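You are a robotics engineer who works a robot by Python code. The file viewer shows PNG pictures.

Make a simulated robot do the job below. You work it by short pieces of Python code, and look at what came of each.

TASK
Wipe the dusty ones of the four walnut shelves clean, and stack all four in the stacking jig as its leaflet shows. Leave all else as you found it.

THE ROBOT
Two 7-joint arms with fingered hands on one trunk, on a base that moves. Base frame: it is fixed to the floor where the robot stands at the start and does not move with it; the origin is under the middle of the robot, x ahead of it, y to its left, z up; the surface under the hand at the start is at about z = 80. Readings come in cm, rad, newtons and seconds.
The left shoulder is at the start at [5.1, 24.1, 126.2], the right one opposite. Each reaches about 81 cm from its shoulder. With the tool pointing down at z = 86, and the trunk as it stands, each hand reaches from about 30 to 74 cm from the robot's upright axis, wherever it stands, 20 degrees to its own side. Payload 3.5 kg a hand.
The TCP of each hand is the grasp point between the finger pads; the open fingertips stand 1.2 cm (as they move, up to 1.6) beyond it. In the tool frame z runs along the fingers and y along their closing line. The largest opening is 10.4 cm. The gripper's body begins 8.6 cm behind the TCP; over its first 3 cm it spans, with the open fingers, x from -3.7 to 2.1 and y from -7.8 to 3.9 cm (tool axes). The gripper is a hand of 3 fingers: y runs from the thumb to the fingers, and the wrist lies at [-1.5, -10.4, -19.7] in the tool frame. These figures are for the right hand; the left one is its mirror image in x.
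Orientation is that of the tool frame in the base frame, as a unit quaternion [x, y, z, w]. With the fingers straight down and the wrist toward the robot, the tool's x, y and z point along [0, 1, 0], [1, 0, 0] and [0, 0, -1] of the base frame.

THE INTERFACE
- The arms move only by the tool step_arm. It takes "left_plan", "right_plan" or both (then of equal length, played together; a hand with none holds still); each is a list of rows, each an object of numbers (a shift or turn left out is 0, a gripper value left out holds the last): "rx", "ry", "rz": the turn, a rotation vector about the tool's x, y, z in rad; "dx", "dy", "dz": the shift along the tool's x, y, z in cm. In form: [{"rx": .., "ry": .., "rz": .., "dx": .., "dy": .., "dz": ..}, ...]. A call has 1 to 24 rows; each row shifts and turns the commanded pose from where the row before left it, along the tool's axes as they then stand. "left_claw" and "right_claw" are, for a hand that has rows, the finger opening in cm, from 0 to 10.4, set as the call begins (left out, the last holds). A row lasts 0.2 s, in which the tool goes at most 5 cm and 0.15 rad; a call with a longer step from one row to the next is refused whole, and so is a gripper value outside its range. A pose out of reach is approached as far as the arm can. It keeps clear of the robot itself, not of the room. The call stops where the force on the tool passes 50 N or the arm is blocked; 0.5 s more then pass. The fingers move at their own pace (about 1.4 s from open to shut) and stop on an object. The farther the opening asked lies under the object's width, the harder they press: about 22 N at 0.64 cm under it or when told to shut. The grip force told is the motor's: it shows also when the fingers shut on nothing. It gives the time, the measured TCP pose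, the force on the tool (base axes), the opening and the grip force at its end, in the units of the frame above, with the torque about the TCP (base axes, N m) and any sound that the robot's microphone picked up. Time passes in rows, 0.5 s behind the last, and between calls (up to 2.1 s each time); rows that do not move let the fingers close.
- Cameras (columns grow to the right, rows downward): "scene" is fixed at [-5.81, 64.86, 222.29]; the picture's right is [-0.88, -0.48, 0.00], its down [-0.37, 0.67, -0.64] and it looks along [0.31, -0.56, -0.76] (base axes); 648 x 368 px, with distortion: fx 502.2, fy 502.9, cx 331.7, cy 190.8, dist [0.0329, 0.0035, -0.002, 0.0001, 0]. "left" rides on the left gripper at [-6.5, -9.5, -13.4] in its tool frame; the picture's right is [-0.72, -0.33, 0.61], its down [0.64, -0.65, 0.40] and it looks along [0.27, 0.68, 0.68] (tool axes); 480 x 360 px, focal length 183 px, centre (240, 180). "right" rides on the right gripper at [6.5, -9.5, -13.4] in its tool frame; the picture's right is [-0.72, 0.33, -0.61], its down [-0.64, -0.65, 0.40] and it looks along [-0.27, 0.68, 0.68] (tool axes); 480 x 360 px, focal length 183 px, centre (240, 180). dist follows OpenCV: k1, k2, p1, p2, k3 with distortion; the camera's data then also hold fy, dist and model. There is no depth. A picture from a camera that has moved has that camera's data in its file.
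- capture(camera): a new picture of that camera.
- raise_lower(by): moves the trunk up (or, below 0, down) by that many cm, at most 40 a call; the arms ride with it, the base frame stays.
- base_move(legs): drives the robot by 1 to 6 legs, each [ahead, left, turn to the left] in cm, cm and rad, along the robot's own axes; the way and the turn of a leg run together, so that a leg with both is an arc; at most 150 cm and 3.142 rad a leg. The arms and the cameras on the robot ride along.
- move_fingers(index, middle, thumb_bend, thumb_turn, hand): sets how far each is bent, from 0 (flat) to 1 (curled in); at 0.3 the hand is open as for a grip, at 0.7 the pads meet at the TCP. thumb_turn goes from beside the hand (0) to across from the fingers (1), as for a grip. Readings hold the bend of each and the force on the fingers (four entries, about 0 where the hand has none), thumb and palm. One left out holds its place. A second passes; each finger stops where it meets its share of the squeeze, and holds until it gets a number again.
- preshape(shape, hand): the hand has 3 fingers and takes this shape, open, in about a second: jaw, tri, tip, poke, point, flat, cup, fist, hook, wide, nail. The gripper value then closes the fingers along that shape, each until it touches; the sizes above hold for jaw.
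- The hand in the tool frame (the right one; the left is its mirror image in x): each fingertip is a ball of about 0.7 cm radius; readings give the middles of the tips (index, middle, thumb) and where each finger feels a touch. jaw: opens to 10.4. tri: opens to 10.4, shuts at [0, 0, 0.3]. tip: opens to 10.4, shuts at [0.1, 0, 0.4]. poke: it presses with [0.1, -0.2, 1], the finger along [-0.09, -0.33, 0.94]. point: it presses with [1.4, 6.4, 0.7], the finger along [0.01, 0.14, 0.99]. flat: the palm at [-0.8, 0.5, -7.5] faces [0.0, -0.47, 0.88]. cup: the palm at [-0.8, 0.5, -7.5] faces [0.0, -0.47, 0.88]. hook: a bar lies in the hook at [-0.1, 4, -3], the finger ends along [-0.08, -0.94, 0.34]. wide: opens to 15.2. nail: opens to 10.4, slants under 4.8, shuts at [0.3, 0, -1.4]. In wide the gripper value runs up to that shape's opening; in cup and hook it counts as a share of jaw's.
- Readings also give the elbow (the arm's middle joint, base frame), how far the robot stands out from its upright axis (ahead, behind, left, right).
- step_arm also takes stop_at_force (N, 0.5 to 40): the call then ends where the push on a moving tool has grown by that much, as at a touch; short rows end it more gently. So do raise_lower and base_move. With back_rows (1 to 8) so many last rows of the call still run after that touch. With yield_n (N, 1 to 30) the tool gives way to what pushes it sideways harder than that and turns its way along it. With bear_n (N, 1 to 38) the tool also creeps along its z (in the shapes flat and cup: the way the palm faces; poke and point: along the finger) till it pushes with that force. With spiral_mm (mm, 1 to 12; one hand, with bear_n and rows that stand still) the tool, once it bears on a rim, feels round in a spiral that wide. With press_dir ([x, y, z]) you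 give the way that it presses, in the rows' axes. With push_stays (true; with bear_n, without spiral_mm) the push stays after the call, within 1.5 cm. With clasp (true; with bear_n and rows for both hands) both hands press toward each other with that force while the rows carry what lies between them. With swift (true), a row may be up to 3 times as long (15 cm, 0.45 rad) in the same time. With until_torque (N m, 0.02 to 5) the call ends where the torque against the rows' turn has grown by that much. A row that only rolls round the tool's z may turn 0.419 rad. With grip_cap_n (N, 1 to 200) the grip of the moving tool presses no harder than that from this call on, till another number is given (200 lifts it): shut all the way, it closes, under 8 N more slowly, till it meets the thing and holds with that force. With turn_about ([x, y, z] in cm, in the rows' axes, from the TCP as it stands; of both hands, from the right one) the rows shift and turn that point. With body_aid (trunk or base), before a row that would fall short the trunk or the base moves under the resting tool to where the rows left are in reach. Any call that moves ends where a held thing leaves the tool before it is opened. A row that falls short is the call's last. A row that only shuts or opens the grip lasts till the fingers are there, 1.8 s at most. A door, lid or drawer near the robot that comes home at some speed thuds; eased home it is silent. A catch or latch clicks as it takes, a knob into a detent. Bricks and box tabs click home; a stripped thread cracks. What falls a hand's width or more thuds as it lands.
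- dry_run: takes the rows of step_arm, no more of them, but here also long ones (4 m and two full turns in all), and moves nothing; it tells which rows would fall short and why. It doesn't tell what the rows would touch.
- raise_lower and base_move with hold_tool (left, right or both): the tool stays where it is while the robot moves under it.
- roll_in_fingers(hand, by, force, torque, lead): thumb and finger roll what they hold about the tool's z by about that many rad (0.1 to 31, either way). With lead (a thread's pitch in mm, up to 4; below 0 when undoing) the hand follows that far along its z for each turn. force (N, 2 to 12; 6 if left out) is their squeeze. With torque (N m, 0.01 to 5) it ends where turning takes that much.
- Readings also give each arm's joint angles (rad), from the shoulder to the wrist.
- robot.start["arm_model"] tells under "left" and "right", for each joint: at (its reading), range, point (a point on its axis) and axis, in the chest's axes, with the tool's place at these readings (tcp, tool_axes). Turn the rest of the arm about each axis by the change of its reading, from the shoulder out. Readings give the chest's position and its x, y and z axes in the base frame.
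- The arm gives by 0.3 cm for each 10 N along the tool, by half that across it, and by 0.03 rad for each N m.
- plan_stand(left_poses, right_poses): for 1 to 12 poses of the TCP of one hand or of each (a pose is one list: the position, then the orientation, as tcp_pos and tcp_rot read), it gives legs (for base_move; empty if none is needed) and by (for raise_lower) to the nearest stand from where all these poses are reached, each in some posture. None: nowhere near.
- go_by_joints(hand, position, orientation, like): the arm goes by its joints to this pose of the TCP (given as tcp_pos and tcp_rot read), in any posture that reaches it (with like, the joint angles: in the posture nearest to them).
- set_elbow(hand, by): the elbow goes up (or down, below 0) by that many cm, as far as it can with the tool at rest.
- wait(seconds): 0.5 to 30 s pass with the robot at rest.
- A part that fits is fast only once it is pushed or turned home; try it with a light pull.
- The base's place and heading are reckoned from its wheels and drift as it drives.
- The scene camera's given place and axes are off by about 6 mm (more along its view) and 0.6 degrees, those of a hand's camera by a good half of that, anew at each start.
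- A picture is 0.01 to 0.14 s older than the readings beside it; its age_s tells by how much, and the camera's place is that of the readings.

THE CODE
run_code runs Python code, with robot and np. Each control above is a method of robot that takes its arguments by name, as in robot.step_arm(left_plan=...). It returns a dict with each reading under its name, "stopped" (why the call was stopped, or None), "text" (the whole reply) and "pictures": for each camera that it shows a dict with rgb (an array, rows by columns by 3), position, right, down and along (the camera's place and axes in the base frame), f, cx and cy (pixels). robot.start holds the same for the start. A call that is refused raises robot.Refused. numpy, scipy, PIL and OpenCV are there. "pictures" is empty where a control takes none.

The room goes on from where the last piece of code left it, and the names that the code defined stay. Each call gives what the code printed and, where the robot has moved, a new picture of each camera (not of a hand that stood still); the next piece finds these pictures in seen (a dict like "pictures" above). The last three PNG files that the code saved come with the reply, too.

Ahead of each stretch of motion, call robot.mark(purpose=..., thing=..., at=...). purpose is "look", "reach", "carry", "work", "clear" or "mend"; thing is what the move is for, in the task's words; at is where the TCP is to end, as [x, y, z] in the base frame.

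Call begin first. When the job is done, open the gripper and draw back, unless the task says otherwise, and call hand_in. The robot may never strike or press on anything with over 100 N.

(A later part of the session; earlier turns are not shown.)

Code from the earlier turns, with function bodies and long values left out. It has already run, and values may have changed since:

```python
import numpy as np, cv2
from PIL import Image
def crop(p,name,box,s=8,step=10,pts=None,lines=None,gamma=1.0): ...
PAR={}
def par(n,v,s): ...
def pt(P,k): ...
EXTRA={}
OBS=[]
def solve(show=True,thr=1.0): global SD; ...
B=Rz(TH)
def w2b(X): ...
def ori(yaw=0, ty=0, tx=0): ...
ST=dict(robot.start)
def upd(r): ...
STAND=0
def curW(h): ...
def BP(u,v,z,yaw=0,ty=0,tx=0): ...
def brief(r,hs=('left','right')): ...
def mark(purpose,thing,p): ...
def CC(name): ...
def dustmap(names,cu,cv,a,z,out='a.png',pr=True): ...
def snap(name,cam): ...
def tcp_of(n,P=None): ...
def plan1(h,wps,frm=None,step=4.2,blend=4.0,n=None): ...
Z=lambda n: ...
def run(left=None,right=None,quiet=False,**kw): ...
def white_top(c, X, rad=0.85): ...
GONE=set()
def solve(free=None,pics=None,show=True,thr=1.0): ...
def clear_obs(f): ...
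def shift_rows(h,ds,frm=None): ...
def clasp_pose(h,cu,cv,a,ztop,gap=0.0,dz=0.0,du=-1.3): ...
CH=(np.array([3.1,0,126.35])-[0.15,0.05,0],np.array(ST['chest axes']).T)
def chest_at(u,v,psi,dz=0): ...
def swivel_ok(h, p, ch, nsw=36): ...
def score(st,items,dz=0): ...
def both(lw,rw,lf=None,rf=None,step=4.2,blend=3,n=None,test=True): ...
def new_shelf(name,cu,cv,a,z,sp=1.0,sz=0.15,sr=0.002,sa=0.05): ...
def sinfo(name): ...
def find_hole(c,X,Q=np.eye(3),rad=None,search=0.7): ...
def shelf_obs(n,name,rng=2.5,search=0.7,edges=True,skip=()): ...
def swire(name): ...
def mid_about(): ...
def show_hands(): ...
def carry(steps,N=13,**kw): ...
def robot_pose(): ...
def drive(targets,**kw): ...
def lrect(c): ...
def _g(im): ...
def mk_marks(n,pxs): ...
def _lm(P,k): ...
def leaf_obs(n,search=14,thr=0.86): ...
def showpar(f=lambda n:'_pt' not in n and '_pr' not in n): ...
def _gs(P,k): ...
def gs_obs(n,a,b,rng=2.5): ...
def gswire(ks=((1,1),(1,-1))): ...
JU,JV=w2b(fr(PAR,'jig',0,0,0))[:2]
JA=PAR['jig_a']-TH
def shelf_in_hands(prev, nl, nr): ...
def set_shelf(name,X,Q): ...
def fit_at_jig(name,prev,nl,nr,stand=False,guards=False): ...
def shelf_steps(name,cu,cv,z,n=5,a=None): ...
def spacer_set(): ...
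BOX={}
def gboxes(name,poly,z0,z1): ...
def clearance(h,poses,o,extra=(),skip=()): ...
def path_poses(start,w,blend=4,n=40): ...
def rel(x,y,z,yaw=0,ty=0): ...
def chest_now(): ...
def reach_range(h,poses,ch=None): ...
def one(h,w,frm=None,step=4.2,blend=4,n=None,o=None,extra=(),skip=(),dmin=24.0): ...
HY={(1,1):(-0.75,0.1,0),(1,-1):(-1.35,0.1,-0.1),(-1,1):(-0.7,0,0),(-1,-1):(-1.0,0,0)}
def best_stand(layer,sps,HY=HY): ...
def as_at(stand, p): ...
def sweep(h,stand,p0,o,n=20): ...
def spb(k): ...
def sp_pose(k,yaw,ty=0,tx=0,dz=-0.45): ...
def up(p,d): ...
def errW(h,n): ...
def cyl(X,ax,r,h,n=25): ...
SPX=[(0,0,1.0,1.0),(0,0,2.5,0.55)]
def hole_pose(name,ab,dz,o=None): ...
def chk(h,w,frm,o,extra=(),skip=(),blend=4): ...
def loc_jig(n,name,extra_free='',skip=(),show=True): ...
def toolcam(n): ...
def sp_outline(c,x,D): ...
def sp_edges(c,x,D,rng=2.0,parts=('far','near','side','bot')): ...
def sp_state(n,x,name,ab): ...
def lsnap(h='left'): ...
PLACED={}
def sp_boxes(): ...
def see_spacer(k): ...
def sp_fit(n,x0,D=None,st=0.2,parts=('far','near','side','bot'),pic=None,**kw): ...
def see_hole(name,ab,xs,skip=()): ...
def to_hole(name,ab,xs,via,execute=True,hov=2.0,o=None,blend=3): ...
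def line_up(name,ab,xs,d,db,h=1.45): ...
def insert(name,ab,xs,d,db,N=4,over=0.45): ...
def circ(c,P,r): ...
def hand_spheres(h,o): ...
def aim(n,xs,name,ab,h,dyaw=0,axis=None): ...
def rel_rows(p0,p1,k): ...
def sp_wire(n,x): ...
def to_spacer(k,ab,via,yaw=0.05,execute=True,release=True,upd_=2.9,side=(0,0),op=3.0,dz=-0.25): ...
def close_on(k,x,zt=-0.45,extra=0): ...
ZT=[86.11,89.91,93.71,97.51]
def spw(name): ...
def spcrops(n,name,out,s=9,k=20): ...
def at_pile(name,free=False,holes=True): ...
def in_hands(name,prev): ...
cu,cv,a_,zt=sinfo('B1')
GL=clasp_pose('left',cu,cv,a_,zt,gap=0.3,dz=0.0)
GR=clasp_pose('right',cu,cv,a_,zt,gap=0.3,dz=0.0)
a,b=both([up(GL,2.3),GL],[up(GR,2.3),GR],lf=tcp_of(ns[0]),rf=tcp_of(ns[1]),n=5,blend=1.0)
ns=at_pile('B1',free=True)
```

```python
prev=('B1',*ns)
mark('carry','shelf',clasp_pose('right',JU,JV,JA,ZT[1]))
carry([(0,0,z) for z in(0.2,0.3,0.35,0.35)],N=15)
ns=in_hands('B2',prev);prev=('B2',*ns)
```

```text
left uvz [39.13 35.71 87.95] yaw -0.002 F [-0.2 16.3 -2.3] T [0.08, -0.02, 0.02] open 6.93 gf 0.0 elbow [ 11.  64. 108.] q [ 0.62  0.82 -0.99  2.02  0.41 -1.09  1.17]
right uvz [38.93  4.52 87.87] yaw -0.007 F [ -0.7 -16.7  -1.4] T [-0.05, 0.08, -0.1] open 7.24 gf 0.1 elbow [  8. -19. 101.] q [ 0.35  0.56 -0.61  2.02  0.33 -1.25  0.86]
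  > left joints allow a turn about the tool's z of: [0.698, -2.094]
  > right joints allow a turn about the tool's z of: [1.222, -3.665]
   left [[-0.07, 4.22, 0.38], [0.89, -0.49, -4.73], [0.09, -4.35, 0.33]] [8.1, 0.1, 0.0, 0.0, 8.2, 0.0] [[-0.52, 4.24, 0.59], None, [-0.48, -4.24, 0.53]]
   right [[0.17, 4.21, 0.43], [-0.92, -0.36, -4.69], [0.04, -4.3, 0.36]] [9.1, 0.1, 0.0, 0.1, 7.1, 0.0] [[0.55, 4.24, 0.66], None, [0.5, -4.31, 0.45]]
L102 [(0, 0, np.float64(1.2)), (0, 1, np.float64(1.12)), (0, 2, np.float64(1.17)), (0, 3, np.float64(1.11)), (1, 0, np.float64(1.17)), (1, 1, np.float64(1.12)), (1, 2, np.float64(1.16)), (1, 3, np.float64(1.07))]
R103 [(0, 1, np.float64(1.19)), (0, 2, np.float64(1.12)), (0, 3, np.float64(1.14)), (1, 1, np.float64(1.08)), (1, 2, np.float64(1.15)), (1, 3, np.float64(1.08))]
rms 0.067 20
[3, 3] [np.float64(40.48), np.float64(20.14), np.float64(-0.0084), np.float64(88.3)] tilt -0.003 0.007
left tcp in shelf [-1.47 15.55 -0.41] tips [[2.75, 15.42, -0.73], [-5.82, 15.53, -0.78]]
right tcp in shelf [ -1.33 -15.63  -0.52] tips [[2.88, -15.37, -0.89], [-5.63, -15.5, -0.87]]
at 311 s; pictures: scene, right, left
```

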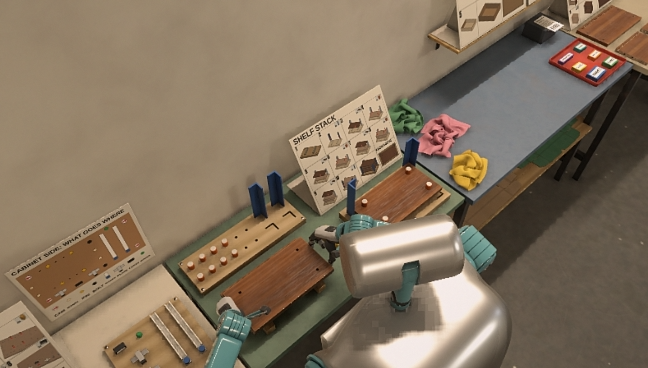

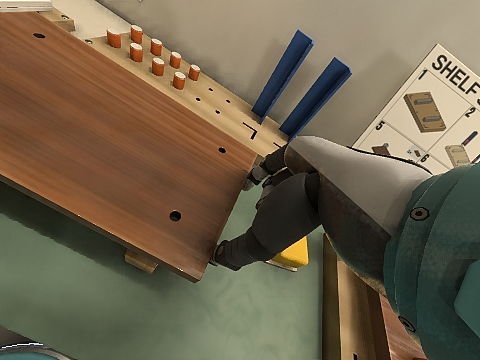

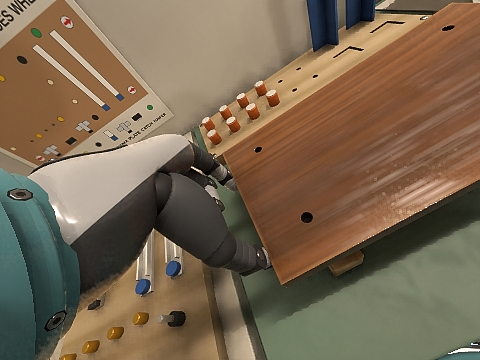

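```python
st_=shelf_steps('B2',34.5,20.1,91.3,n=6,a=JA)
# rise first, draw back later
dz=sum(s[2] for s in st_);wz=np.array([0.18,0.3,0.27,0.15,0.07,0.03]);st_=[(s[0],s[1],dz*w_,s[3]) for s,w_ in zip(st_,wz)]
carry(st_,N=15)
ns=in_hands('B3',prev);prev=('B3',*ns)
q,ps=robot_pose();s=sinfo('B3');J2=(q[0],q[1]+JV-s[1],None);print(J2,ps)
for h in('left','right'): print(sweep(h,J2,curW(h),7))
snap('S104','scene');dustmap(['S104'],41.4,20,-0.005,85.8)
```

```text
left uvz [33.22 35.55 91.07] yaw -0.002 F [ 0.4 13.7 -2.6] T [0.1, -0.02, -0.06] open 7.01 gf 0.2 elbow [  9.  66. 109.] q [ 0.54  0.92 -0.96  2.3   0.36 -1.23  1.28]
right uvz [33.14  4.52 90.95] yaw 0.0 F [  0.2 -14.   -2.7] T [-0.02, 0.08, -0.04] open 6.93 gf 0.0 elbow [  5. -21. 101.] q [ 0.22  0.63 -0.58  2.3   0.28 -1.38  0.94]
  > left joints allow a turn about the tool's z of: [0.873, -0.873]
  > right joints allow a turn about the tool's z of: [0.873, -4.189]
   left [[-0.02, 4.24, 0.36], [0.89, -0.49, -4.73], [0.09, -4.35, 0.33]] [6.4, 0.0, 0.0, 0.0, 7.3, 0.0] [[-0.39, 4.16, 0.5], None, [-0.47, -4.26, 0.46]]
   right [[0.02, 4.15, 0.39], [-0.92, -0.36, -4.69], [-0.1, -4.25, 0.26]] [7.2, 0.0, 0.0, 0.1, 6.7, 0.0] [[0.41, 4.3, 0.49], None, [0.48, -4.34, 0.38]]
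L104 [(0, 0, np.float64(1.16)), (0, 1, np.float64(1.12)), (0, 2, np.float64(1.18)), (0, 3, np.float64(1.11)), (1, 0, np.float64(1.12)), (1, 1, np.float64(1.01)), (1, 2, np.float64(1.12)), (1, 3, np.float64(1.09))]
R105 [(0, 1, np.float64(1.22)), (0, 2, np.float64(1.14)), (0, 3, np.float64(1.19)), (1, 0, np.float64(1.15)), (1, 1, np.float64(1.14)), (1, 2, np.float64(1.1)), (1, 3, np.float64(1.18))]
rms 0.055 21
[3, 3] [np.float64(34.53), np.float64(20.03), np.float64(-0.0031), np.float64(91.41)] tilt -0.002 0.009
left tcp in shelf [-1.41 15.54 -0.4 ] tips [[2.84, 15.45, -0.7], [-5.75, 15.55, -0.8]]
right tcp in shelf [ -1.33 -15.53  -0.53] tips [[2.82, -15.42, -0.85], [-5.58, -15.57, -0.87]]
(np.float64(-6.336639647814168), np.float64(-31.944192437864686), None) 0.003317030823153433
((np.float64(2.21), 'pile', 11, 6), np.float64(-6.3))
((np.float64(1.79), 'spcP(0, -1, 1)', 9, 6), np.float64(-6.3))
S104
[[ 38  37  41  43  43  43  44  46  45  45  46  46  44  35  41]
 [ 37  34  46  51  51  52  52  53  52  52  52  53  50  34  39]
 [ 46  37  37  34  35  35  35  36  36  36  37  38  38  38  36]
 [ 77  41  34  33  35  36  37  36  38  39  37  35  36  39  35]
 [ 77  39  35  38  39  38  38  38  40  38  37  37  39  39  41]
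 [ 81  39  40  40  40  41  40  38  38  38  43  45  46  48  46]
 [100  46  42  42  39  39  39  40  40  40  46  46  44  46  46]
 [113  54  45  46  45  46  46  46  46  49  51  51  53  54  52]]
at 313 s; pictures: scene, right, left, a.png
```

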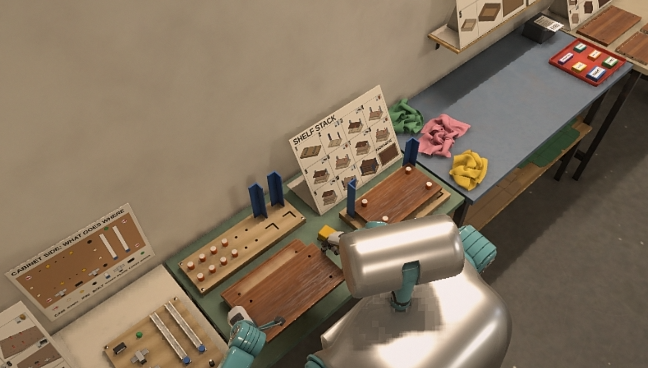

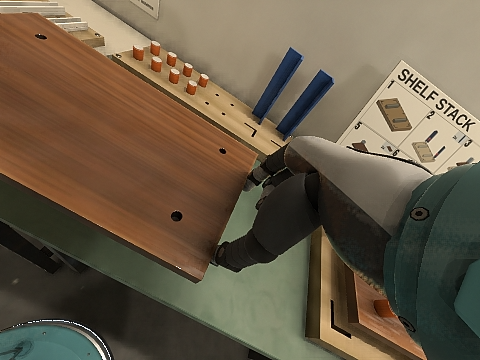

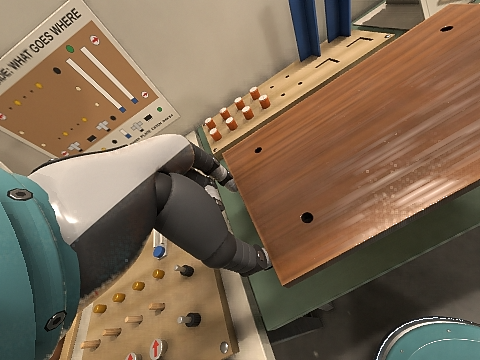

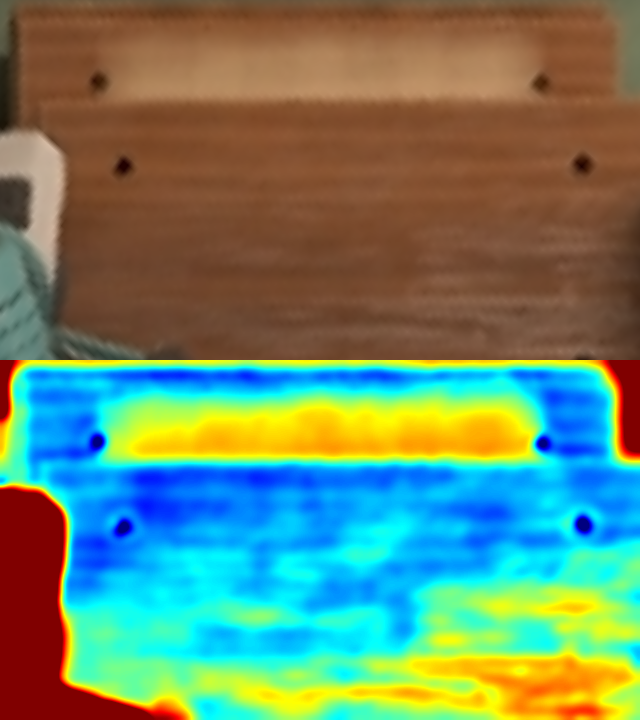

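```python
drive([J2]);show_hands()
nl=lsnap();nr=lsnap('right');snap('S107','scene')
fit_at_jig('B4',prev,nl,nr,stand=True);prev=('B4',nl,nr);print(robot_pose())
a=crop(CC(nl),None,(160,0,480,320),s=2.6,step=0,lines=swire('B4')+gswire());b=crop(CC(nr),None,(0,0,320,320),s=2.6,step=0,lines=swire('B4')+gswire())
Image.fromarray(np.hstack([a,b])).save('b.png')
```

```text
[[-0.17, -51.06, 0.0]] -> (array([ -5.9443939 , -32.42627488]), np.float64(0.017317030823153445))
left uvz [ 33.25 -15.56  90.94] yaw 0.02 F [-1.2 12.9 -1.6] T [0.06, -0.06, 0.19] open 7.02 gf 0.0 elbow [  9.  14. 109.] q [ 0.54  0.92 -0.96  2.3   0.35 -1.23  1.28]
right uvz [ 33.56 -46.7   90.92] yaw 0.004 F [  0.9 -14.3  -2.7] T [-0.04, 0.06, -0.24] open 7.01 gf 0.1 elbow [  5. -73. 102.] q [ 0.22  0.63 -0.58  2.3   0.27 -1.38  0.95]
   left [[-0.02, 4.24, 0.36], [0.89, -0.49, -4.73], [0.17, -4.18, 0.33]] [8.7, 0.0, 0.0, 0.0, 4.3, 0.1] [[-0.36, 4.26, 0.6], None, [-0.35, -4.23, 0.43]]
   right [[0.02, 4.15, 0.39], [-0.92, -0.36, -4.69], [-0.17, -4.23, 0.28]] [9.1, 0.1, 0.0, 0.0, 4.0, 0.0] [[0.35, 4.32, 0.6], None, [0.38, -4.2, 0.38]]
rms 0.191 49
[18, 18] [3, 3] [41, 6, 19, 36] shelf [ 34.59  -30.54    0.008  91.26 ] tilt 0.001 -0.013
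 corner 1 side gap -0.3 to leg end 2.49 to back 5.36
 corner -1 side gap 0.87 to leg end 2.13 to back 4.96
(array([ -6.09706899, -31.85177606]), np.float64(0.017056012524969577))
at 323 s; pictures: scene, right, left, b.png
```

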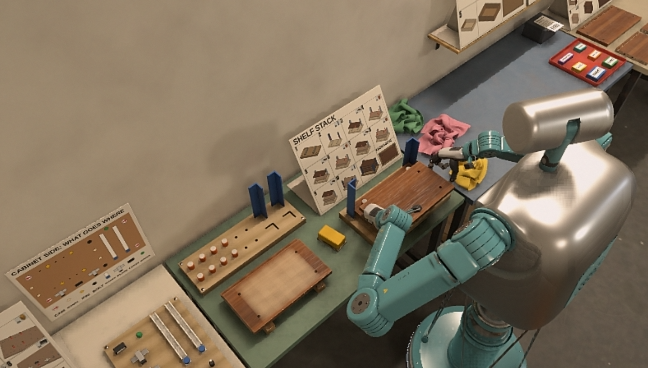

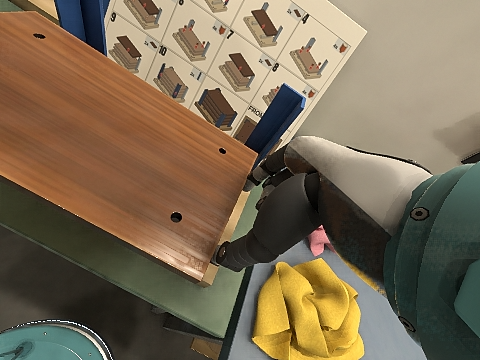

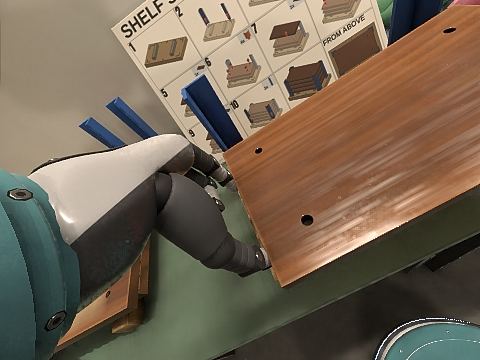

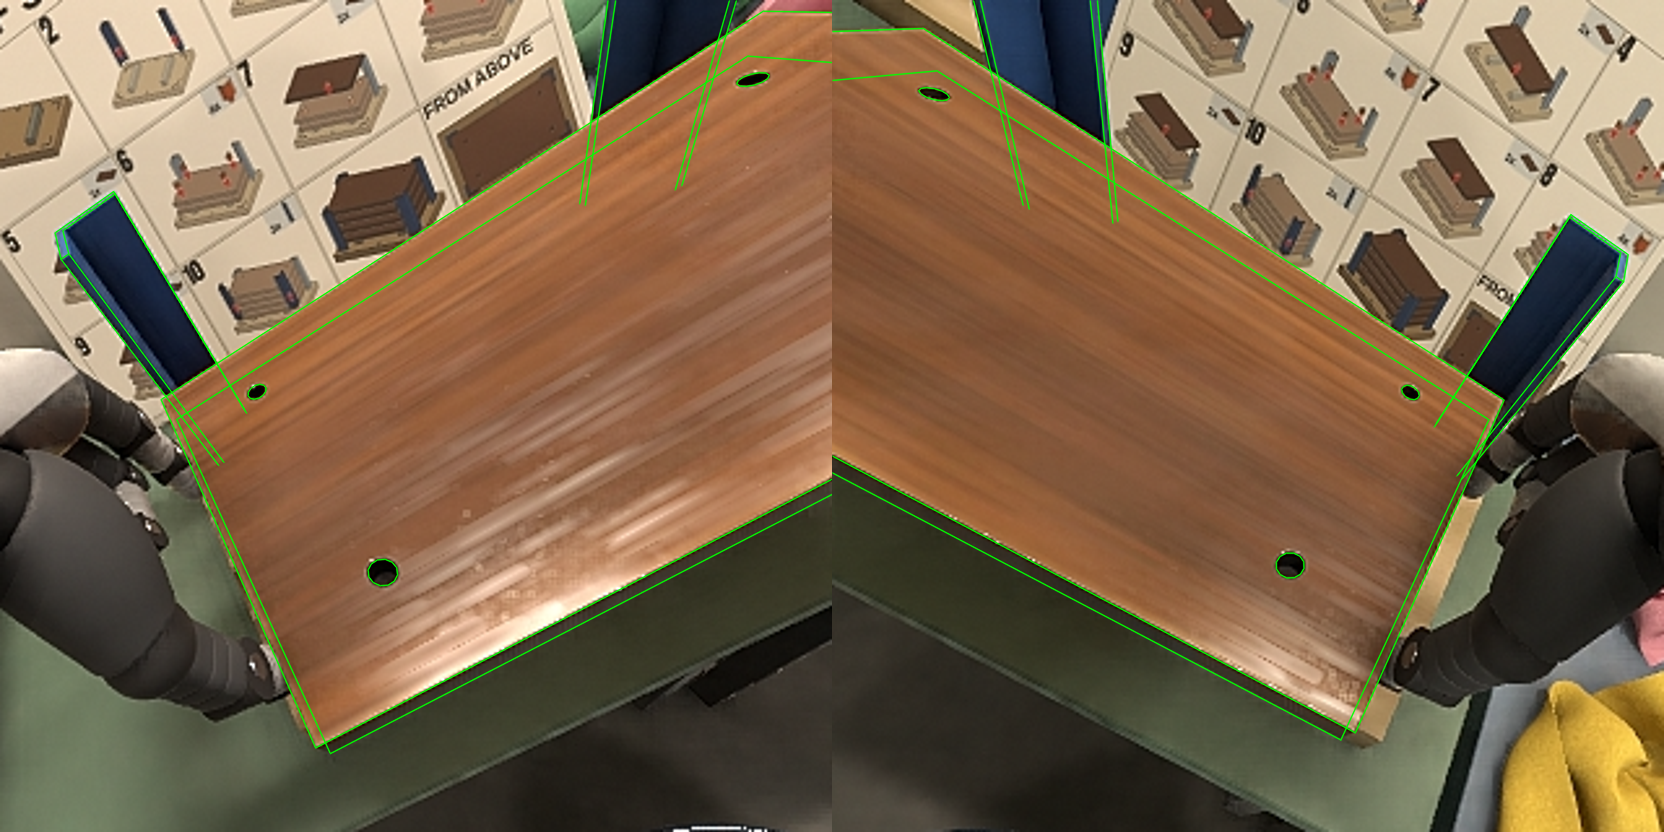

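```python
carry(shelf_steps('B4',36.3,JV,90.6,n=4),N=15)
nl=lsnap();nr=lsnap('right');fit_at_jig('B5',prev,nl,nr);prev=('B5',nl,nr)
```

```text
left uvz [ 34.97 -15.7   90.22] yaw 0.011 F [-0.5 14.8 -3.1] T [0.12, 0.06, 0.24] open 6.82 gf 0.0 elbow [ 10.  14. 108.] q [ 0.57  0.87 -0.97  2.22  0.38 -1.22  1.24]
right uvz [ 35.   -46.61  90.32] yaw -0.007 F [  0.9 -15.4  -2.1] T [-0.12, 0.05, -0.26] open 6.88 gf 0.0 elbow [  6. -72. 101.] q [ 0.26  0.62 -0.57  2.23  0.3  -1.36  0.93]
  > left joints allow a turn about the tool's z of: [0.873, -1.745]
  > right joints allow a turn about the tool's z of: [0.873, -4.014]
   left [[-0.02, 4.24, 0.36], [0.89, -0.49, -4.73], [0.17, -4.18, 0.33]] [9.9, 0.0, 0.1, 0.1, 4.7, 0.0] [[-0.41, 4.32, 0.63], None, [-0.37, -4.24, 0.38]]
   right [[0.02, 4.15, 0.39], [-0.92, -0.36, -4.69], [-0.18, -4.23, 0.25]] [10.3, 0.0, 0.1, 0.0, 4.4, 0.0] [[0.48, 4.33, 0.61], None, [0.35, -4.15, 0.42]]
rms 0.199 44
   R109 (('gs', 1, 1, 1, 0.1), ('gs', 1, 1, 1, 1)) [-0.3  1.1]
[17, 15] [3, 3] [42, 0, 14, 36] shelf [ 36.3   -31.15   -0.002  90.59 ] tilt 0.001 -0.007
 corner 1 side gap 0.38 to leg end 0.63 to back 3.5
 corner -1 side gap 0.19 to leg end 0.56 to back 3.39
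at 324 s; pictures: scene, right, left
```

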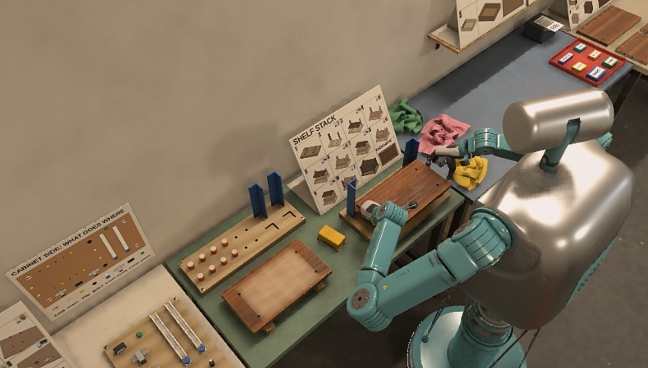

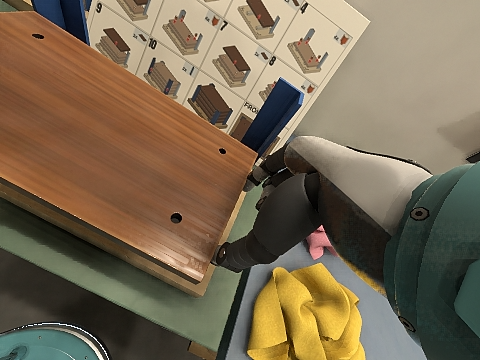

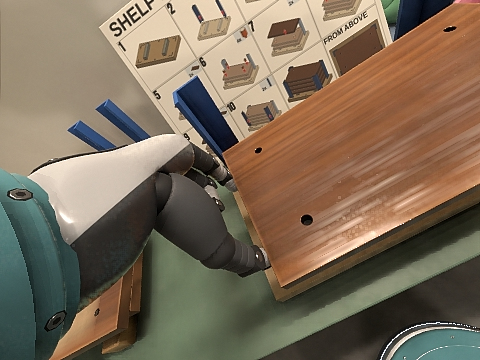

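```python
st_=shelf_steps('B5',JU+0.02,JV-0.02,90.3,n=5)
dv=sum(s[1] for s in st_);st_=[(s[0],dv if i==0 else 0,s[2],s[3]) for i,s in enumerate(st_)]
carry(st_,N=15)
nl=lsnap();nr=lsnap('right');fit_at_jig('B6',prev,nl,nr);prev=('B6',nl,nr)
```

```text
left uvz [ 38.27 -15.59  90.04] yaw 0.007 F [ 0.5 15.6 -2.8] T [0.08, 0.03, 0.2] open 7.02 gf 0.1 elbow [ 11.  13. 108.] q [ 0.64  0.82 -0.96  2.09  0.46 -1.18  1.16]
right uvz [ 38.14 -46.58  90.05] yaw -0.016 F [  0.2 -15.2  -3.2] T [-0.07, 0.03, -0.28] open 7.19 gf 0.0 elbow [  8. -71. 101.] q [ 0.34  0.57 -0.58  2.12  0.34 -1.35  0.89]
  > left joints allow a turn about the tool's z of: [3.84, -1.92]
  > right joints allow a turn about the tool's z of: [0.873, -3.84]
   left [[-0.02, 4.24, 0.36], [0.89, -0.49, -4.73], [0.17, -4.18, 0.33]] [10.7, 0.1, 0.1, 0.0, 4.9, 0.0] [[-0.38, 4.26, 0.68], None, [-0.32, -4.2, 0.44]]
   right [[0.02, 4.15, 0.39], [-0.92, -0.36, -4.69], [-0.18, -4.23, 0.25]] [11.1, 0.0, 0.1, 0.0, 4.7, 0.1] [[0.42, 4.28, 0.7], None, [0.38, -4.19, 0.55]]
rms 0.114 36
[12, 13] [3, 3] [35, 0, 5, 30] shelf [ 39.53  -31.02   -0.008  90.19 ] tilt -0.002 -0.006
 corner 1 side gap 0.28 to leg end -2.68 to back 0.19
 corner -1 side gap 0.29 to leg end -2.58 to back 0.25
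at 325 s; pictures: scene, right, left
```

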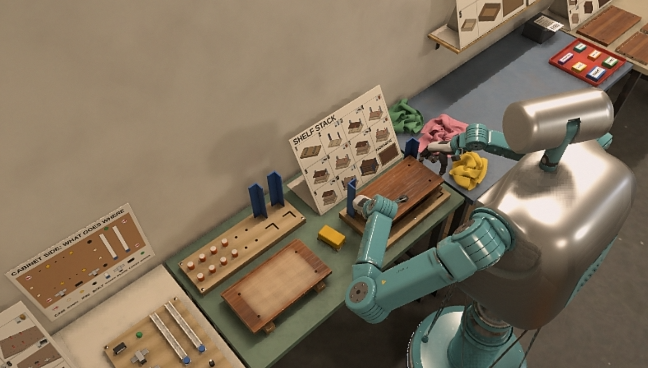

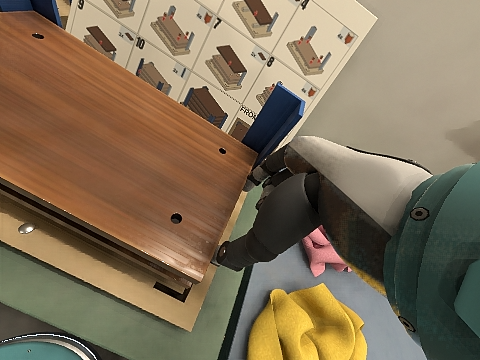

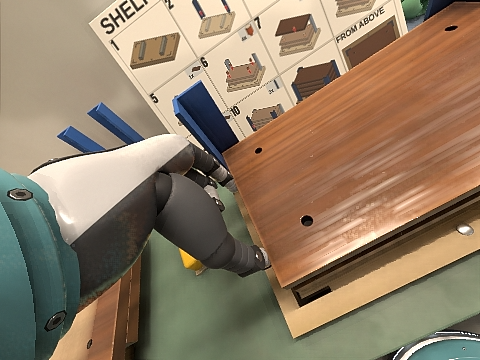

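```python
carry([(0,0,-0.2),(0,0,-0.15),(0,0,-0.1)],N=14)
nl=lsnap();nr=lsnap('right');fit_at_jig('B7',prev,nl,nr);prev=('B7',nl,nr)
```

```text
left uvz [ 38.43 -15.39  89.68] yaw 0.005 F [ 0.  14.8  1.8] T [0.04, 0.01, 0.19] open 6.93 gf 0.1 elbow [ 11.  12. 108.] q [ 0.63  0.82 -0.96  2.08  0.45 -1.17  1.16]
right uvz [ 38.14 -46.58  89.59] yaw -0.011 F [  0.7 -13.5  -1. ] T [-0.06, 0.03, -0.25] open 6.59 gf 0.2 elbow [  8. -71. 101.] q [ 0.33  0.57 -0.58  2.1   0.34 -1.33  0.88]
  > left joints allow a turn about the tool's z of: [3.84, -1.047]
  > right joints allow a turn about the tool's z of: [1.047, -3.84]
   left [[-0.02, 4.24, 0.36], [0.89, -0.49, -4.73], [0.17, -4.18, 0.33]] [9.5, 0.1, 0.1, 0.0, 4.9, 0.0] [[-0.4, 4.3, 0.72], None, [-0.33, -4.27, 0.42]]
   right [[0.02, 4.15, 0.39], [-0.92, -0.36, -4.69], [-0.06, -4.27, 0.31]] [9.9, 0.0, 0.0, 0.0, 4.3, 0.0] [[0.43, 4.24, 0.62], None, [0.41, -4.31, 0.45]]
rms 0.122 35
[12, 12] [3, 3] [36, 0, 4, 33] shelf [ 39.6   -31.04   -0.008  89.9  ] tilt 0.002 -0.006
 corner 1 side gap 0.3 to leg end -2.75 to back 0.12
 corner -1 side gap 0.27 to leg end -2.64 to back 0.19
at 326 s; pictures: scene, right
```

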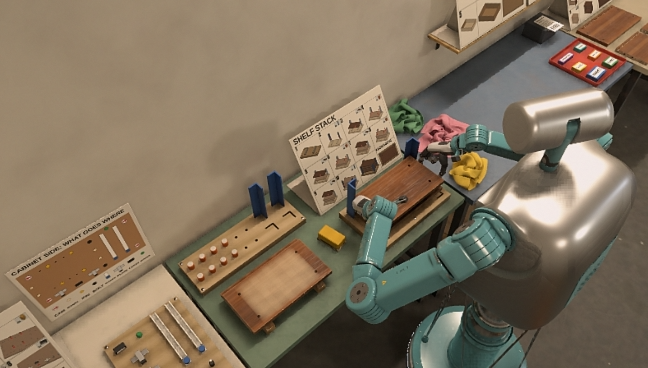

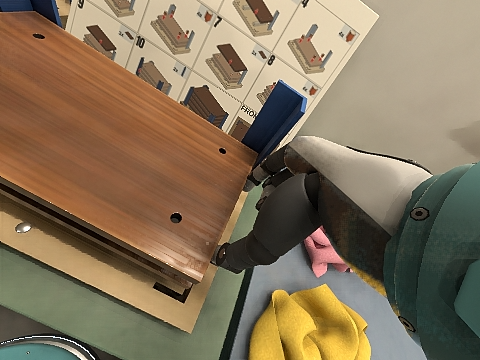

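```python
HY[(1,-1)]=(-1.22,0.08,-0.17)
def best_stand(layer,sps,dzs=(0,4,8),top=10):
    it=[('left',f'ho{a}{b}',BP(JU+a*4.8,JV+b*11,ZT[layer]+z,*o)) for (a,b),o in HY.items() for z in(1.7,5.5)]+[('left','sp',BP(*w2b(pt(PAR,('sp',)+k))[:2],84.2,0.1 if k[1]>3 else 0.3)) for k in sps]
    it+=[('left','via',BP(39,-10,ZT[layer]+4,-0.6)),('left','via2',BP(37,-19,ZT[layer]+5,-0.9)),('left','via3',BP(44,-2,ZT[layer]+3,-0.4))];res=[]
    for dz in dzs:
      for u in (-2,0,2):
        for v in np.arange(-14,8,2):
            for ps in np.radians(np.arange(-50,-14,5)):
                s_=score((u,v,ps),it,dz)
                if s_[0]>1.2:
                    ch=chest_at(u,v,ps,dz);res.append((min((round(float(swivel_ok(h,p,ch,24)[0]),2),nm) for h,nm,p in it if nm[:3]!='via'),round(float(s_[0]),1),s_[1],u,int(v),round(np.degrees(ps)),dz))
    res.sort(key=lambda x:-min(x[0][0],x[1]/10))
    for x in res[:top]: print(x)
best_stand(1,[(0,3),(1,3),(0,2),(1,2)]);print();best_stand(2,[(0,1),(1,1),(0,0),(1,0)],dzs=(4,8,12))
```

```text
((0.38, 'ho-11'), 4.8, 'ho1-1', -2, 2, -50, 8)
((0.36, 'ho-11'), 3.9, 'via3', 0, 2, -50, 8)
((0.35, 'ho-1-1'), 4.5, 'ho1-1', -2, 0, -45, 8)
((0.33, 'ho-11'), 5.1, 'via', -2, -4, -40, 8)
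((0.33, 'ho-1-1'), 4.4, 'via3', 0, 0, -45, 8)
((0.32, 'ho-1-1'), 5.4, 'ho1-1', -2, -6, -35, 8)
((0.32, 'ho-11'), 4.7, 'via', -2, -2, -45, 8)
((0.31, 'ho-1-1'), 3.5, 'via3', -2, 2, -45, 4)
((0.31, 'ho-11'), 4.3, 'via3', -2, 0, -50, 8)
((0.31, 'ho1-1'), 3.2, 'ho1-1', -2, 4, -50, 8)

((0.38, 'ho-11'), 4.4, 'sp', -2, 2, -50, 12)
((0.36, 'ho-11'), 4.0, 'via3', 0, 2, -50, 12)
((0.35, 'ho-1-1'), 3.6, 'sp', -2, 0, -45, 12)
((0.33, 'ho-1-1'), 4.5, 'via3', 0, 0, -45, 12)
((0.32, 'ho-11'), 3.6, 'sp', -2, 0, -50, 12)
((0.31, 'ho-11'), 3.5, 'via3', -2, -2, -40, 8)
((0.31, 'ho-1-1'), 3.6, 'via3', -2, 2, -45, 8)
((0.31, 'ho-11'), 3.2, 'sp', 0, -4, -40, 12)
((0.31, 'ho-11'), 3.9, 'via3', 0, -2, -45, 12)
((0.35, 'ho-11'), 3.1, 'via3', 2, 2, -50, 12)
at 326 s; pictures: none, as the robot has not moved
```

```python
def release(upz=4.2):
    f=lambda s:[(0,s*0.5,0),(-0.1,s*0.8,0.1),(-0.4,s*0.5,upz*0.3),(-0.3,0,upz*0.45),(0,0,upz*0.25-0.1)]
    a,b=shift_rows('left',f(1)),shift_rows('right',f(-1));t=robot.dry_run(left_plan=a,right_plan=b)['text'];assert t.startswith('every'),t
    return run(a,b)
mark('clear','shelf',up(curW('left'),12))
release()
r=upd(robot.raise_lower(by=8));brief(r)
BOX['shelf'][1][2]=89.91;PLACED.clear();sp_boxes()
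nl=lsnap();nr=lsnap('right')
new_shelf('B8',39.6,-31.04,-0.008,89.91,sp=0.5,sz=0.05,sr=0.001)
for s_,h_ in((10,0.6),(5,0.3)):
    print([(leaf_obs(n_,s_),len(shelf_obs(n_,'B8',3,h_,edges=False)),gs_obs(n_,1,1),gs_obs(n_,1,-1)) for n_ in(nl,nr)]);solve(f'{nl}_|{nr}_|B8_',[nl,nr],show=s_==5)
print(sinfo('B8'),ST['chest position'],CH[0])
M2=(-2,-3,np.radians(-40))
print(sweep('left',M2,curW('left'),10.4),sweep('right',M2,curW('right'),7))
```

```text
left uvz [ 37.31 -14.2   93.93] yaw -0.01 F [-0.3  0.1 -0.1] T [-0.06, -0.01, -0.03] open 7.25 gf 0.0 elbow [ 11.  15. 110.] q [ 0.66  0.9  -0.9   2.2   0.57 -1.22  1.15]
right uvz [ 37.15 -47.49  93.78] yaw 0.003 F [ 0.6 -0.4 -0.1] T [-0.02, 0.0, 0.0] open 6.97 gf 0.0 elbow [  9. -72. 102.] q [ 0.36  0.63 -0.52  2.22  0.44 -1.43  0.89]
  > left joints allow a turn about the tool's z of: [3.84, -1.92]
  > right joints allow a turn about the tool's z of: [0.698, -4.014]
left uvz [ 37.27 -14.35 101.81] yaw -0.01 F [0.4 0.9 0.1] T [0.0, 0.03, 0.01] open 7.25 gf 0.2 elbow [  8.  11. 113.] q [ 0.45  0.73 -0.64  2.14  0.55 -1.32  0.93]
right uvz [ 37.18 -47.58 101.74] yaw 0.003 F [ 0.1 -0.9 -0.3] T [0.01, -0.02, -0.01] open 6.97 gf 0.0 elbow [  7. -70. 109.] q [ 0.3   0.52 -0.43  2.17  0.42 -1.46  0.77]
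[(30, 3, 18, 19), (27, 3, 27, 7)]
[(30, 3, 18, 19), (27, 3, 28, 7)]
rms 0.124 71
[np.float64(39.47), np.float64(-31.1), np.float64(-0.0073), np.float64(89.93)] [-14.37, -28.79, 134.17] [  2.95  -0.05 126.35]
((np.float64(1.93), 'guard110', 6, 6), np.float64(-2.0)) ((np.float64(3.83), 'guard1-11', 0, 0), np.float64(-2.0))
at 330 s; pictures: scene, right, left
```

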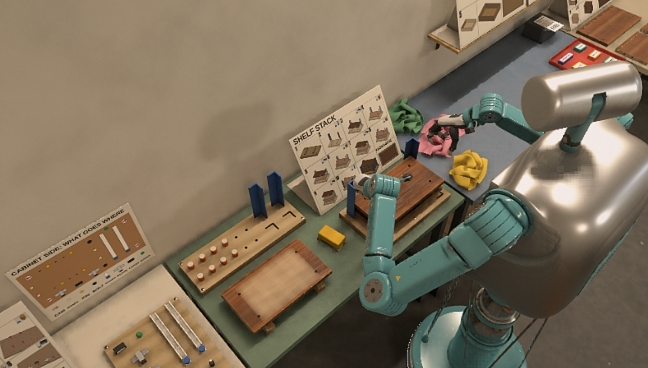

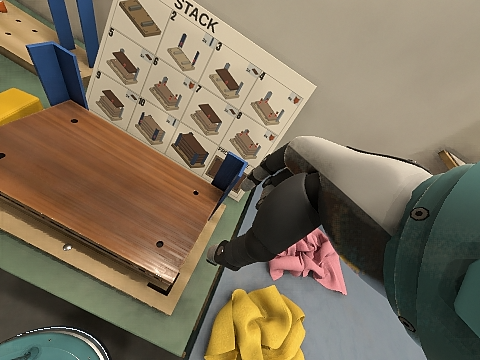

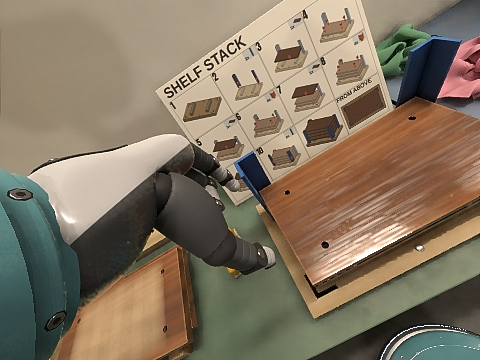

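```python
BOX['pile']=(np.array([33.2,4.8,80.]),np.array([51.4,35.2,85.85]))
mark('reach','spacer',sp_pose((0,3),0.3))
upd(robot.preshape(shape='tri',hand='left'))
drive([M2])
nl=lsnap();nr=lsnap('right')
def restand(ns,name=None,free=''):
    fre='|'.join(n_+'_' for n_ in ns)+f'|st{STAND}_[xya]$'
    for s_,h_ in((16,0.9),(5,0.3)):
        k=[leaf_obs(n_,s_) for n_ in ns];solve(fre,ns,show=False)
        if name: k+=[len(shelf_obs(n_,name,3,h_,edges=False)) for n_ in ns]+[gs_obs(n_,1,b) for n_ in ns for b in(1,-1)]
        solve(fre+free,ns,show=s_==5)
    print(k,robot_pose(),[w2b(tcp_of(n_)[0]).round(2) for n_ in ns])
restand([nl,nr],'B8')
```

```text
[[-5.92, 29.23, -0.72]] -> (array([-2.47456145, -2.5203622 ]), np.float64(-0.6929439874750303))
left uvz [ 42.45 -17.34 102.04] yaw -0.716 F [-0.7 -0.8  0.8] T [0.03, -0.02, 0.0] open 10.33 gf 0.1 elbow [ 37.  21. 113.] q [ 0.46  0.73 -0.64  2.14  0.55 -1.32  0.93]
right uvz [ 20.75 -42.5  101.95] yaw -0.702 F [-0.4 -0.1  0.9] T [0.02, -0.01, -0.01] open 6.97 gf 0.1 elbow [-17. -40. 109.] q [ 0.3   0.52 -0.43  2.17  0.42 -1.46  0.77]
rms 0.165 43
[17, 15, 4, 3, 9, 14, 0, 8] (array([-2.48018757, -2.70228838]), np.float64(-0.6903728340020578)) [array([ 42.4 , -17.41, 102.01]), array([ 20.87, -42.66, 101.81])]
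at 333 s; pictures: scene, right, left
```

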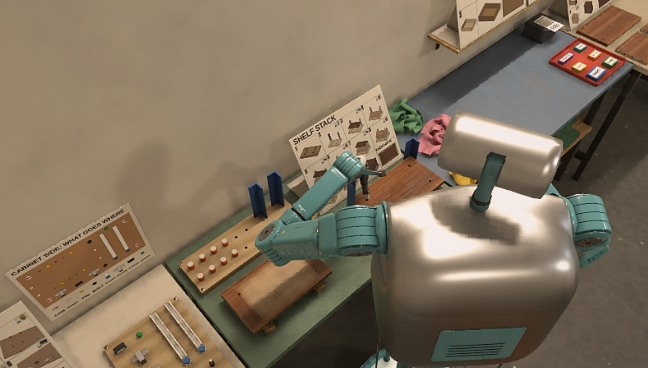

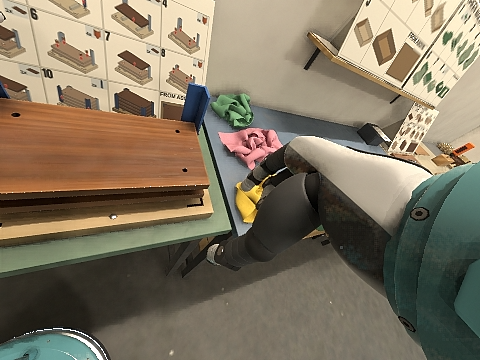

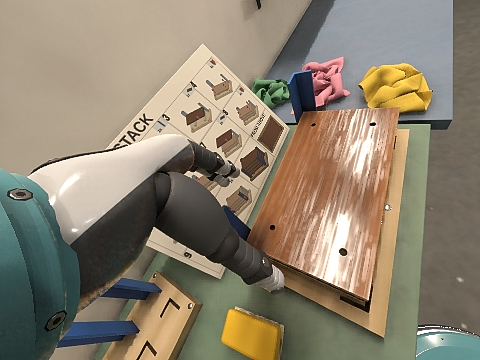

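```python
def to_spacer(k,ab,via,yaw=0.2,execute=True,release=True,upd_=2.9,side=(0,0),op=3.6,dz=-0.15):
    sp_boxes();o=HY[ab];P=sp_pose(k,yaw,o[1],o[2],dz+abs(o[2])*2.2);p0=curW('left')
    pre=shift_rows('left',[(0,0,0),(side[0],side[1],0.08),(0,0,0.5),(0,0,1.0),(0,0,upd_-1.58)]) if release else [];p1=(p0[0]+B@np.array([*side,upd_]),p0[1]) if release else p0
    w=via+[up(P,4.2),up(P,2.2)]
    chk('left',w,p1,op,blend=3)
    print('down',clearance('left',[up(P,z) for z in(2,1.5,1,0.5,0)],op,skip=(f'spc{k[0]}{k[1]}',)))
    rows=pre+plan1('left',w,p1,4.4,3)+shift_rows('left',[(0,0,-1.0),(0,0,-0.8),(0,0,-0.4)],frm=P)
    t=robot.dry_run(left_plan=rows[:24])['text'].split('\n')[0];print(len(rows),'rows',t)
    if not execute: return
    assert t.startswith('every')
    mark('reach','spacer',P)
    if len(rows)<=24: r=run(left=rows,left_claw=op)
    else:
        m=len(rows)-9;run(left=rows[:m],left_claw=op,quiet=True)
        run(left=plan1('left',[up(P,4.2),up(P,2.2)],None,4.4,3)+shift_rows('left',[(0,0,-1.0),(0,0,-0.8),(0,0,-0.4)],frm=P))
    return see_spacer(k)
to_spacer((0,3),(1,-1),[BP(45.5,-7,101.8,-0.5,-0.1),BP(55,14,93,0.0,0.05,-0.1)],release=False,execute=False)
T=hole_pose('B8',(1,-1),1.9);print(clearance('left',[T,up(T,2)],1.2,(),('shelf',)),clearance('left',[T,up(T,2)],3,(),('shelf',)))
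for o in[(-1.22,0.08,-0.17),(-1.25,0.12,-0.15),(-1.3,0.12,-0.18),(-1.2,0.14,-0.16)]:
    T=hole_pose('B8',(1,-1),1.9,o);T=(T[0]-T[1]@[0.1,0.15,0],T[1]);print(o,clearance('left',[T,up(T,2)],1.2,(),('shelf',)),clearance('left',[T,up(T,2)],3,(),('shelf',)))
```

```text
reach (np.float64(28.5), np.float64(43.3)) clear (np.float64(1.44), 'spc03', 38, 17)
down (np.float64(0.76), 'board', 4, 17)
16 rows every row is in reach
(np.float64(0.35), 'guard1-11', 1, 25) (np.float64(-0.07), 'guard1-11', 1, 25)
(-1.22, 0.08, -0.17) (np.float64(0.45), 'guard1-11', 0, 25) (np.float64(0.03), 'guard1-11', 0, 25)
(-1.25, 0.12, -0.15) (np.float64(0.26), 'guard1-11', 1, 25) (np.float64(-0.17), 'guard1-11', 0, 25)
(-1.3, 0.12, -0.18) (np.float64(0.3), 'guard1-11', 1, 25) (np.float64(-0.13), 'guard1-11', 0, 25)
(-1.2, 0.14, -0.16) (np.float64(0.35), 'guard1-11', 0, 25) (np.float64(-0.07), 'guard1-11', 0, 25)
at 333 s; pictures: scene
```

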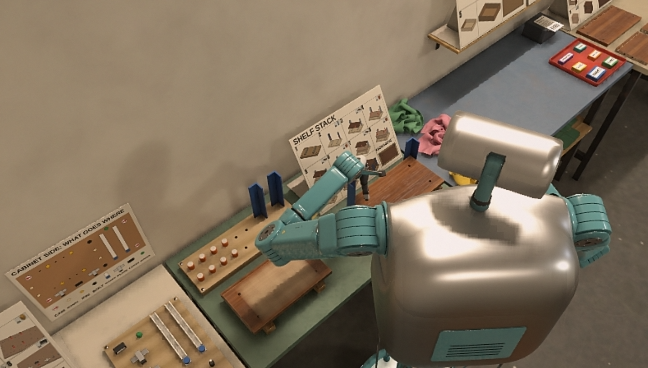

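```python
x=to_spacer((0,3),(1,-1),[BP(45.5,-7,101.8,-0.5,-0.1),BP(55,14,93,0.0,0.05,-0.1)],release=False,dz=-0.4)
```

```text
reach (np.float64(28.5), np.float64(43.4)) clear (np.float64(1.26), 'spc03', 38, 17)
down (np.float64(0.51), 'board', 4, 17)
16 rows every row is in reach
left uvz [60.42 22.82 84.32] yaw 0.189 F [ 0.1 -0.5 -0.6] T [0.01, 0.02, 0.03] open 3.53 gf 0.2 elbow [ 31.  35. 119.] q [-0.28  1.08 -0.31  1.56 -0.03 -0.87  1.69]
  > left joints allow a turn about the tool's z of: [2.269, -2.443]
L118 [(0, 0, np.float64(0.82)), (0, 3, np.float64(1.17)), (1, 3, np.float64(1.02))]
L118 top [ 0.145 -0.036 -0.537] tilt [-0.081 -0.167] {'far': 21, 'near': 17, 'side': 13, 'side2': 10, 'bot': 15} rms 0.19
model [ 0.097 -0.068 -0.537]
at 337 s; pictures: scene, left, a.png
```

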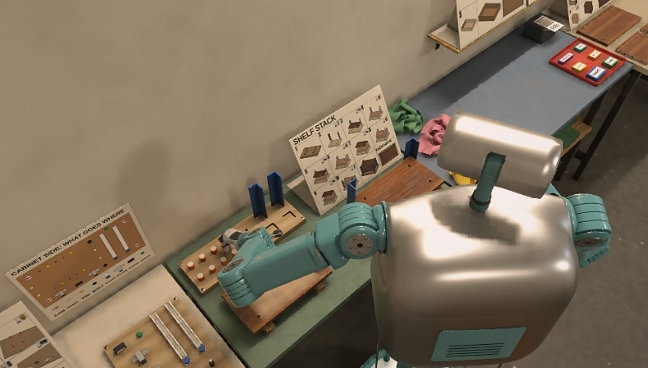

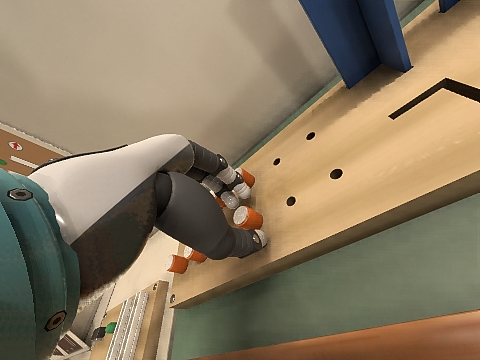

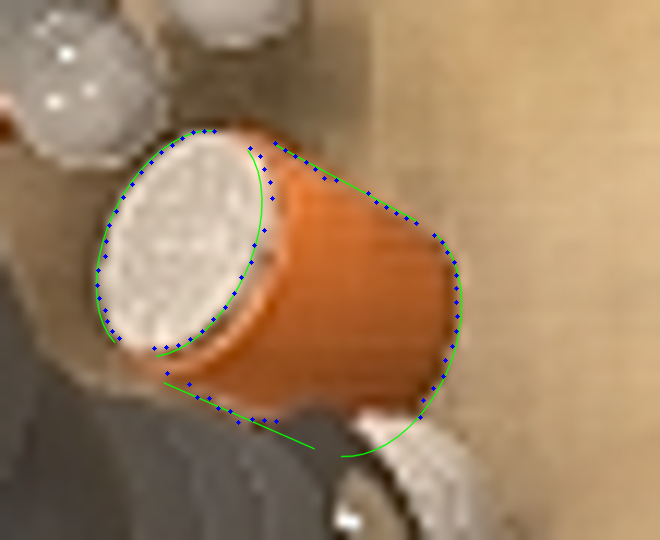

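```python
par('ph_h',2.2,0.1)
EXTRA['ph']=lambda P,k:pt(P,('sp',k[1],k[2]))-np.array([0,0,P['ph_h']])
def add_ph(n,ks=None,search=0.5):
    clear_obs(lambda o:o[0]==n and o[1][0]=='ph');c=CC(n);o=[]
    for k in (GONE if ks is None else ks):
        f=find_hole(c,pt(PAR,('ph',)+k),rad=0.45,search=search)
        if f and f[2]<0.04: OBS.append((n,('ph',)+k,f[0],0.25));o.append((k,round(float(f[1]),2)))
    return o
print(add_ph('L77',[(0,5),(1,5),(0,4)]),add_ph('L79',[(0,5),(1,5),(0,4)]),add_ph('L86'),add_ph('R87'))
solve('L77_|L79_|L86_|R87_|ph_h',['L77','L79','L86','R87']);print(PAR['ph_h'],SD['ph_h'])
def add_sp(n,sig=0.3,skip=()):
    clear_obs(lambda o:o[0]==n and o[1][0]=='sp');c=CC(n);o=[]
    for a in(0,1):
        for b in range(6):
            if (a,b) in GONE or (a,b) in skip: continue
            w=white_top(c,pt(PAR,('sp',a,b)))
            if w and 1.03<w[1]<1.27: OBS.append((n,('sp',a,b),w[0],sig));o.append((a,b))
    print(n,o,[k for k,_ in add_ph(n)])
n='L118';add_sp(n);solve(n+'_p',[n]);X,Q=tcp_of(n);t=Q.T@(pt(PAR,('sp',0,3))-X);print(w2b(X),t)
x,_=sp_fit(n,[*t,x[3],x[4]],st=0.01,parts=('far','near','side','bot'))
```

```text
[((0, 5), 0.46), ((1, 5), 0.46), ((0, 4), 0.46)] [((0, 5), 0.47), ((1, 5), 0.46), ((0, 4), 0.47)] [((1, 4), 0.39), ((0, 4), 0.41), ((0, 5), 0.39), ((1, 5), 0.41)] [((1, 4), 0.4), ((0, 4), 0.39), ((0, 5), 0.4), ((1, 5), 0.41)]
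rms 0.111 52
2.1668979522162264 0.024924401096161397
L118 [(0, 3)] [(1, 4), (0, 4), (0, 5), (1, 5)]
rms 0.148 5
[60.28770809 22.72121457 84.32967476] [ 0.27213292  0.2003972  -0.18914651]
L118 top [ 0.297  0.218 -0.189] tilt [-0.081 -0.167] {'far': 21, 'near': 17, 'side': 14, 'bot': 17} rms 0.11
at 337 s; pictures: none, as the robot has not moved
```

```python
def see_spacer(k):
    n=lsnap()
    for i in range(2): add_sp(n);solve(n+'_p',[n],show=i==1)
    X,Q=tcp_of(n);t=Q.T@(pt(PAR,('sp',)+k)-X);a=Q.T@np.array([0,0,-1.])
    x,_=sp_fit(n,[*t,a[0]/a[2],a[1]/a[2]],st=0.01,pic='a.png',parts=('far','near','side','bot'))
    print('model',t.round(3),'tcp',w2b(X).round(2));return x
def close_on(k,x,zt=-0.45,extra=0):
    at=np.array(x[:2])+np.array(x[3:])*(0.35-x[2]);d=np.r_[at-[-0.01,0.13],x[2]-zt];print('shift',d.round(2))
    row=[dict(dx=float(d[0]),dy=float(d[1]),dz=float(d[2]-extra))]
    if np.linalg.norm(d)>0.6: run(left=row,quiet=True);row=Z(1)
    r=run(left=row+Z(4),left_claw=0,grip_cap_n=8)
    n=lsnap();add_sp(n,skip=(k,));GONE.add(k);solve(n+'_p',[n],show=False)
    X,Q=tcp_of(n);t=Q.T@(pt(PAR,('sp',)+k)-X);a=Q.T@np.array([0,0,-1.]);print('model',t.round(3),'expected z',round(x[2]-d[2],3),ST['left_fingertips'],ST['left_finger forces'])
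    z=(2*t[2]+x[2]-d[2])/3
    return sp_fit(n,[t[0],t[1],z,a[0]/a[2],a[1]/a[2]],pic='a.png')[0]
xs=close_on((0,3),x,zt=-0.38)
def to_hole(name,ab,xs,via,execute=True,hov=2.1,o=None,blend=3,off=(0,0)):
    sp_boxes();Rm=ori(*(o or HY[ab]));H=pt(PAR,('sf',name,'h')+ab);ax=np.array([xs[3],xs[4],1.]);ax/=np.linalg.norm(ax)
    T=(H+B@np.array([off[0],off[1],hov])-Rm@(np.array(xs[:3])+2.2*ax),Rm);p0=curW('left');p1=up(p0,2.7)
    w=via+[up(T,0.6),T];ps=path_poses(p1,w,blend)
    chk('left',w,p1,1.2,SPX,('board','shelf'),blend=blend);print('shelf',clearance('left',ps,2,SPX,tuple(k for k in BOX if k!='shelf')),'end',clearance('left',[T,up(T,-hov)],3.6,(),('board','shelf')))
    rows=(Z(2) if ST['left_finger forces'][4]<2.5 else [])+shift_rows('left',[(0,0,0.5),(0,0,0.9),(0,0,1.3)])+plan1('left',w,p1,4.4,blend)
    t=robot.dry_run(left_plan=rows[:24])['text'].split('\n')[0];print(len(rows),'rows',t)
    if not execute: return
    assert t.startswith('every')
    mark('carry','spacer',up(T,-hov))
    if len(rows)<=24: r=run(left=rows)
    else:
        run(left=rows[:len(rows)-5],quiet=True);run(left=plan1('left',[up(T,0.6),T],None,4.4,blend))
    return see_hole(name,ab,xs)
o=HY[(1,-1)][1:]
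VIA=[BP(57,18.5,91,0.1,*o),BP(39.5,-8,94.5,-0.6,*o),BP(37.5,-20,95,-0.9,*o),BP(40,-37,94.8,-1.2,*o)]
to_hole('B8',(1,-1),xs,VIA,execute=False,off=(-0.4,0.5))
```

```text
shift [ 0.26 -0.    0.19]
left uvz [60.28 23.25 84.25] yaw 0.189 F [0.7 0.5 0.9] T [0.07, -0.03, 0.04] open 1.45 gf 4.2 elbow [ 31.  36. 120.] q [-0.29  1.08 -0.31  1.56 -0.03 -0.86  1.7 ]
  > left joints allow a turn about the tool's z of: [2.269, -2.443]
L119 [] [(1, 4), (0, 4), (0, 5), (1, 5)]
model [-0.087  0.138 -0.402] expected z -0.38 [[-0.97, 1.17, 0.42], [0.95, 0.99, 0.42], [-0.04, -1.92, 0.29]] [0.6, 0.6, 0.0, 0.0, 1.2, 0.0]
L119 top [-0.092  0.171 -0.395] tilt [-0.088 -0.196] {'far': 20, 'near': 18, 'side': 14, 'bot': 15} rms 0.1
reach (np.float64(28.8), np.float64(53.6)) clear (np.float64(0.79), 'guard1-10', 38, 25)
shelf (np.float64(0.91), 'shelf', 39, 28) end (np.float64(0.38), 'guard1-11', 0, 25)
24 rows every row is in reach
at 338 s; pictures: scene, left, a.png
```

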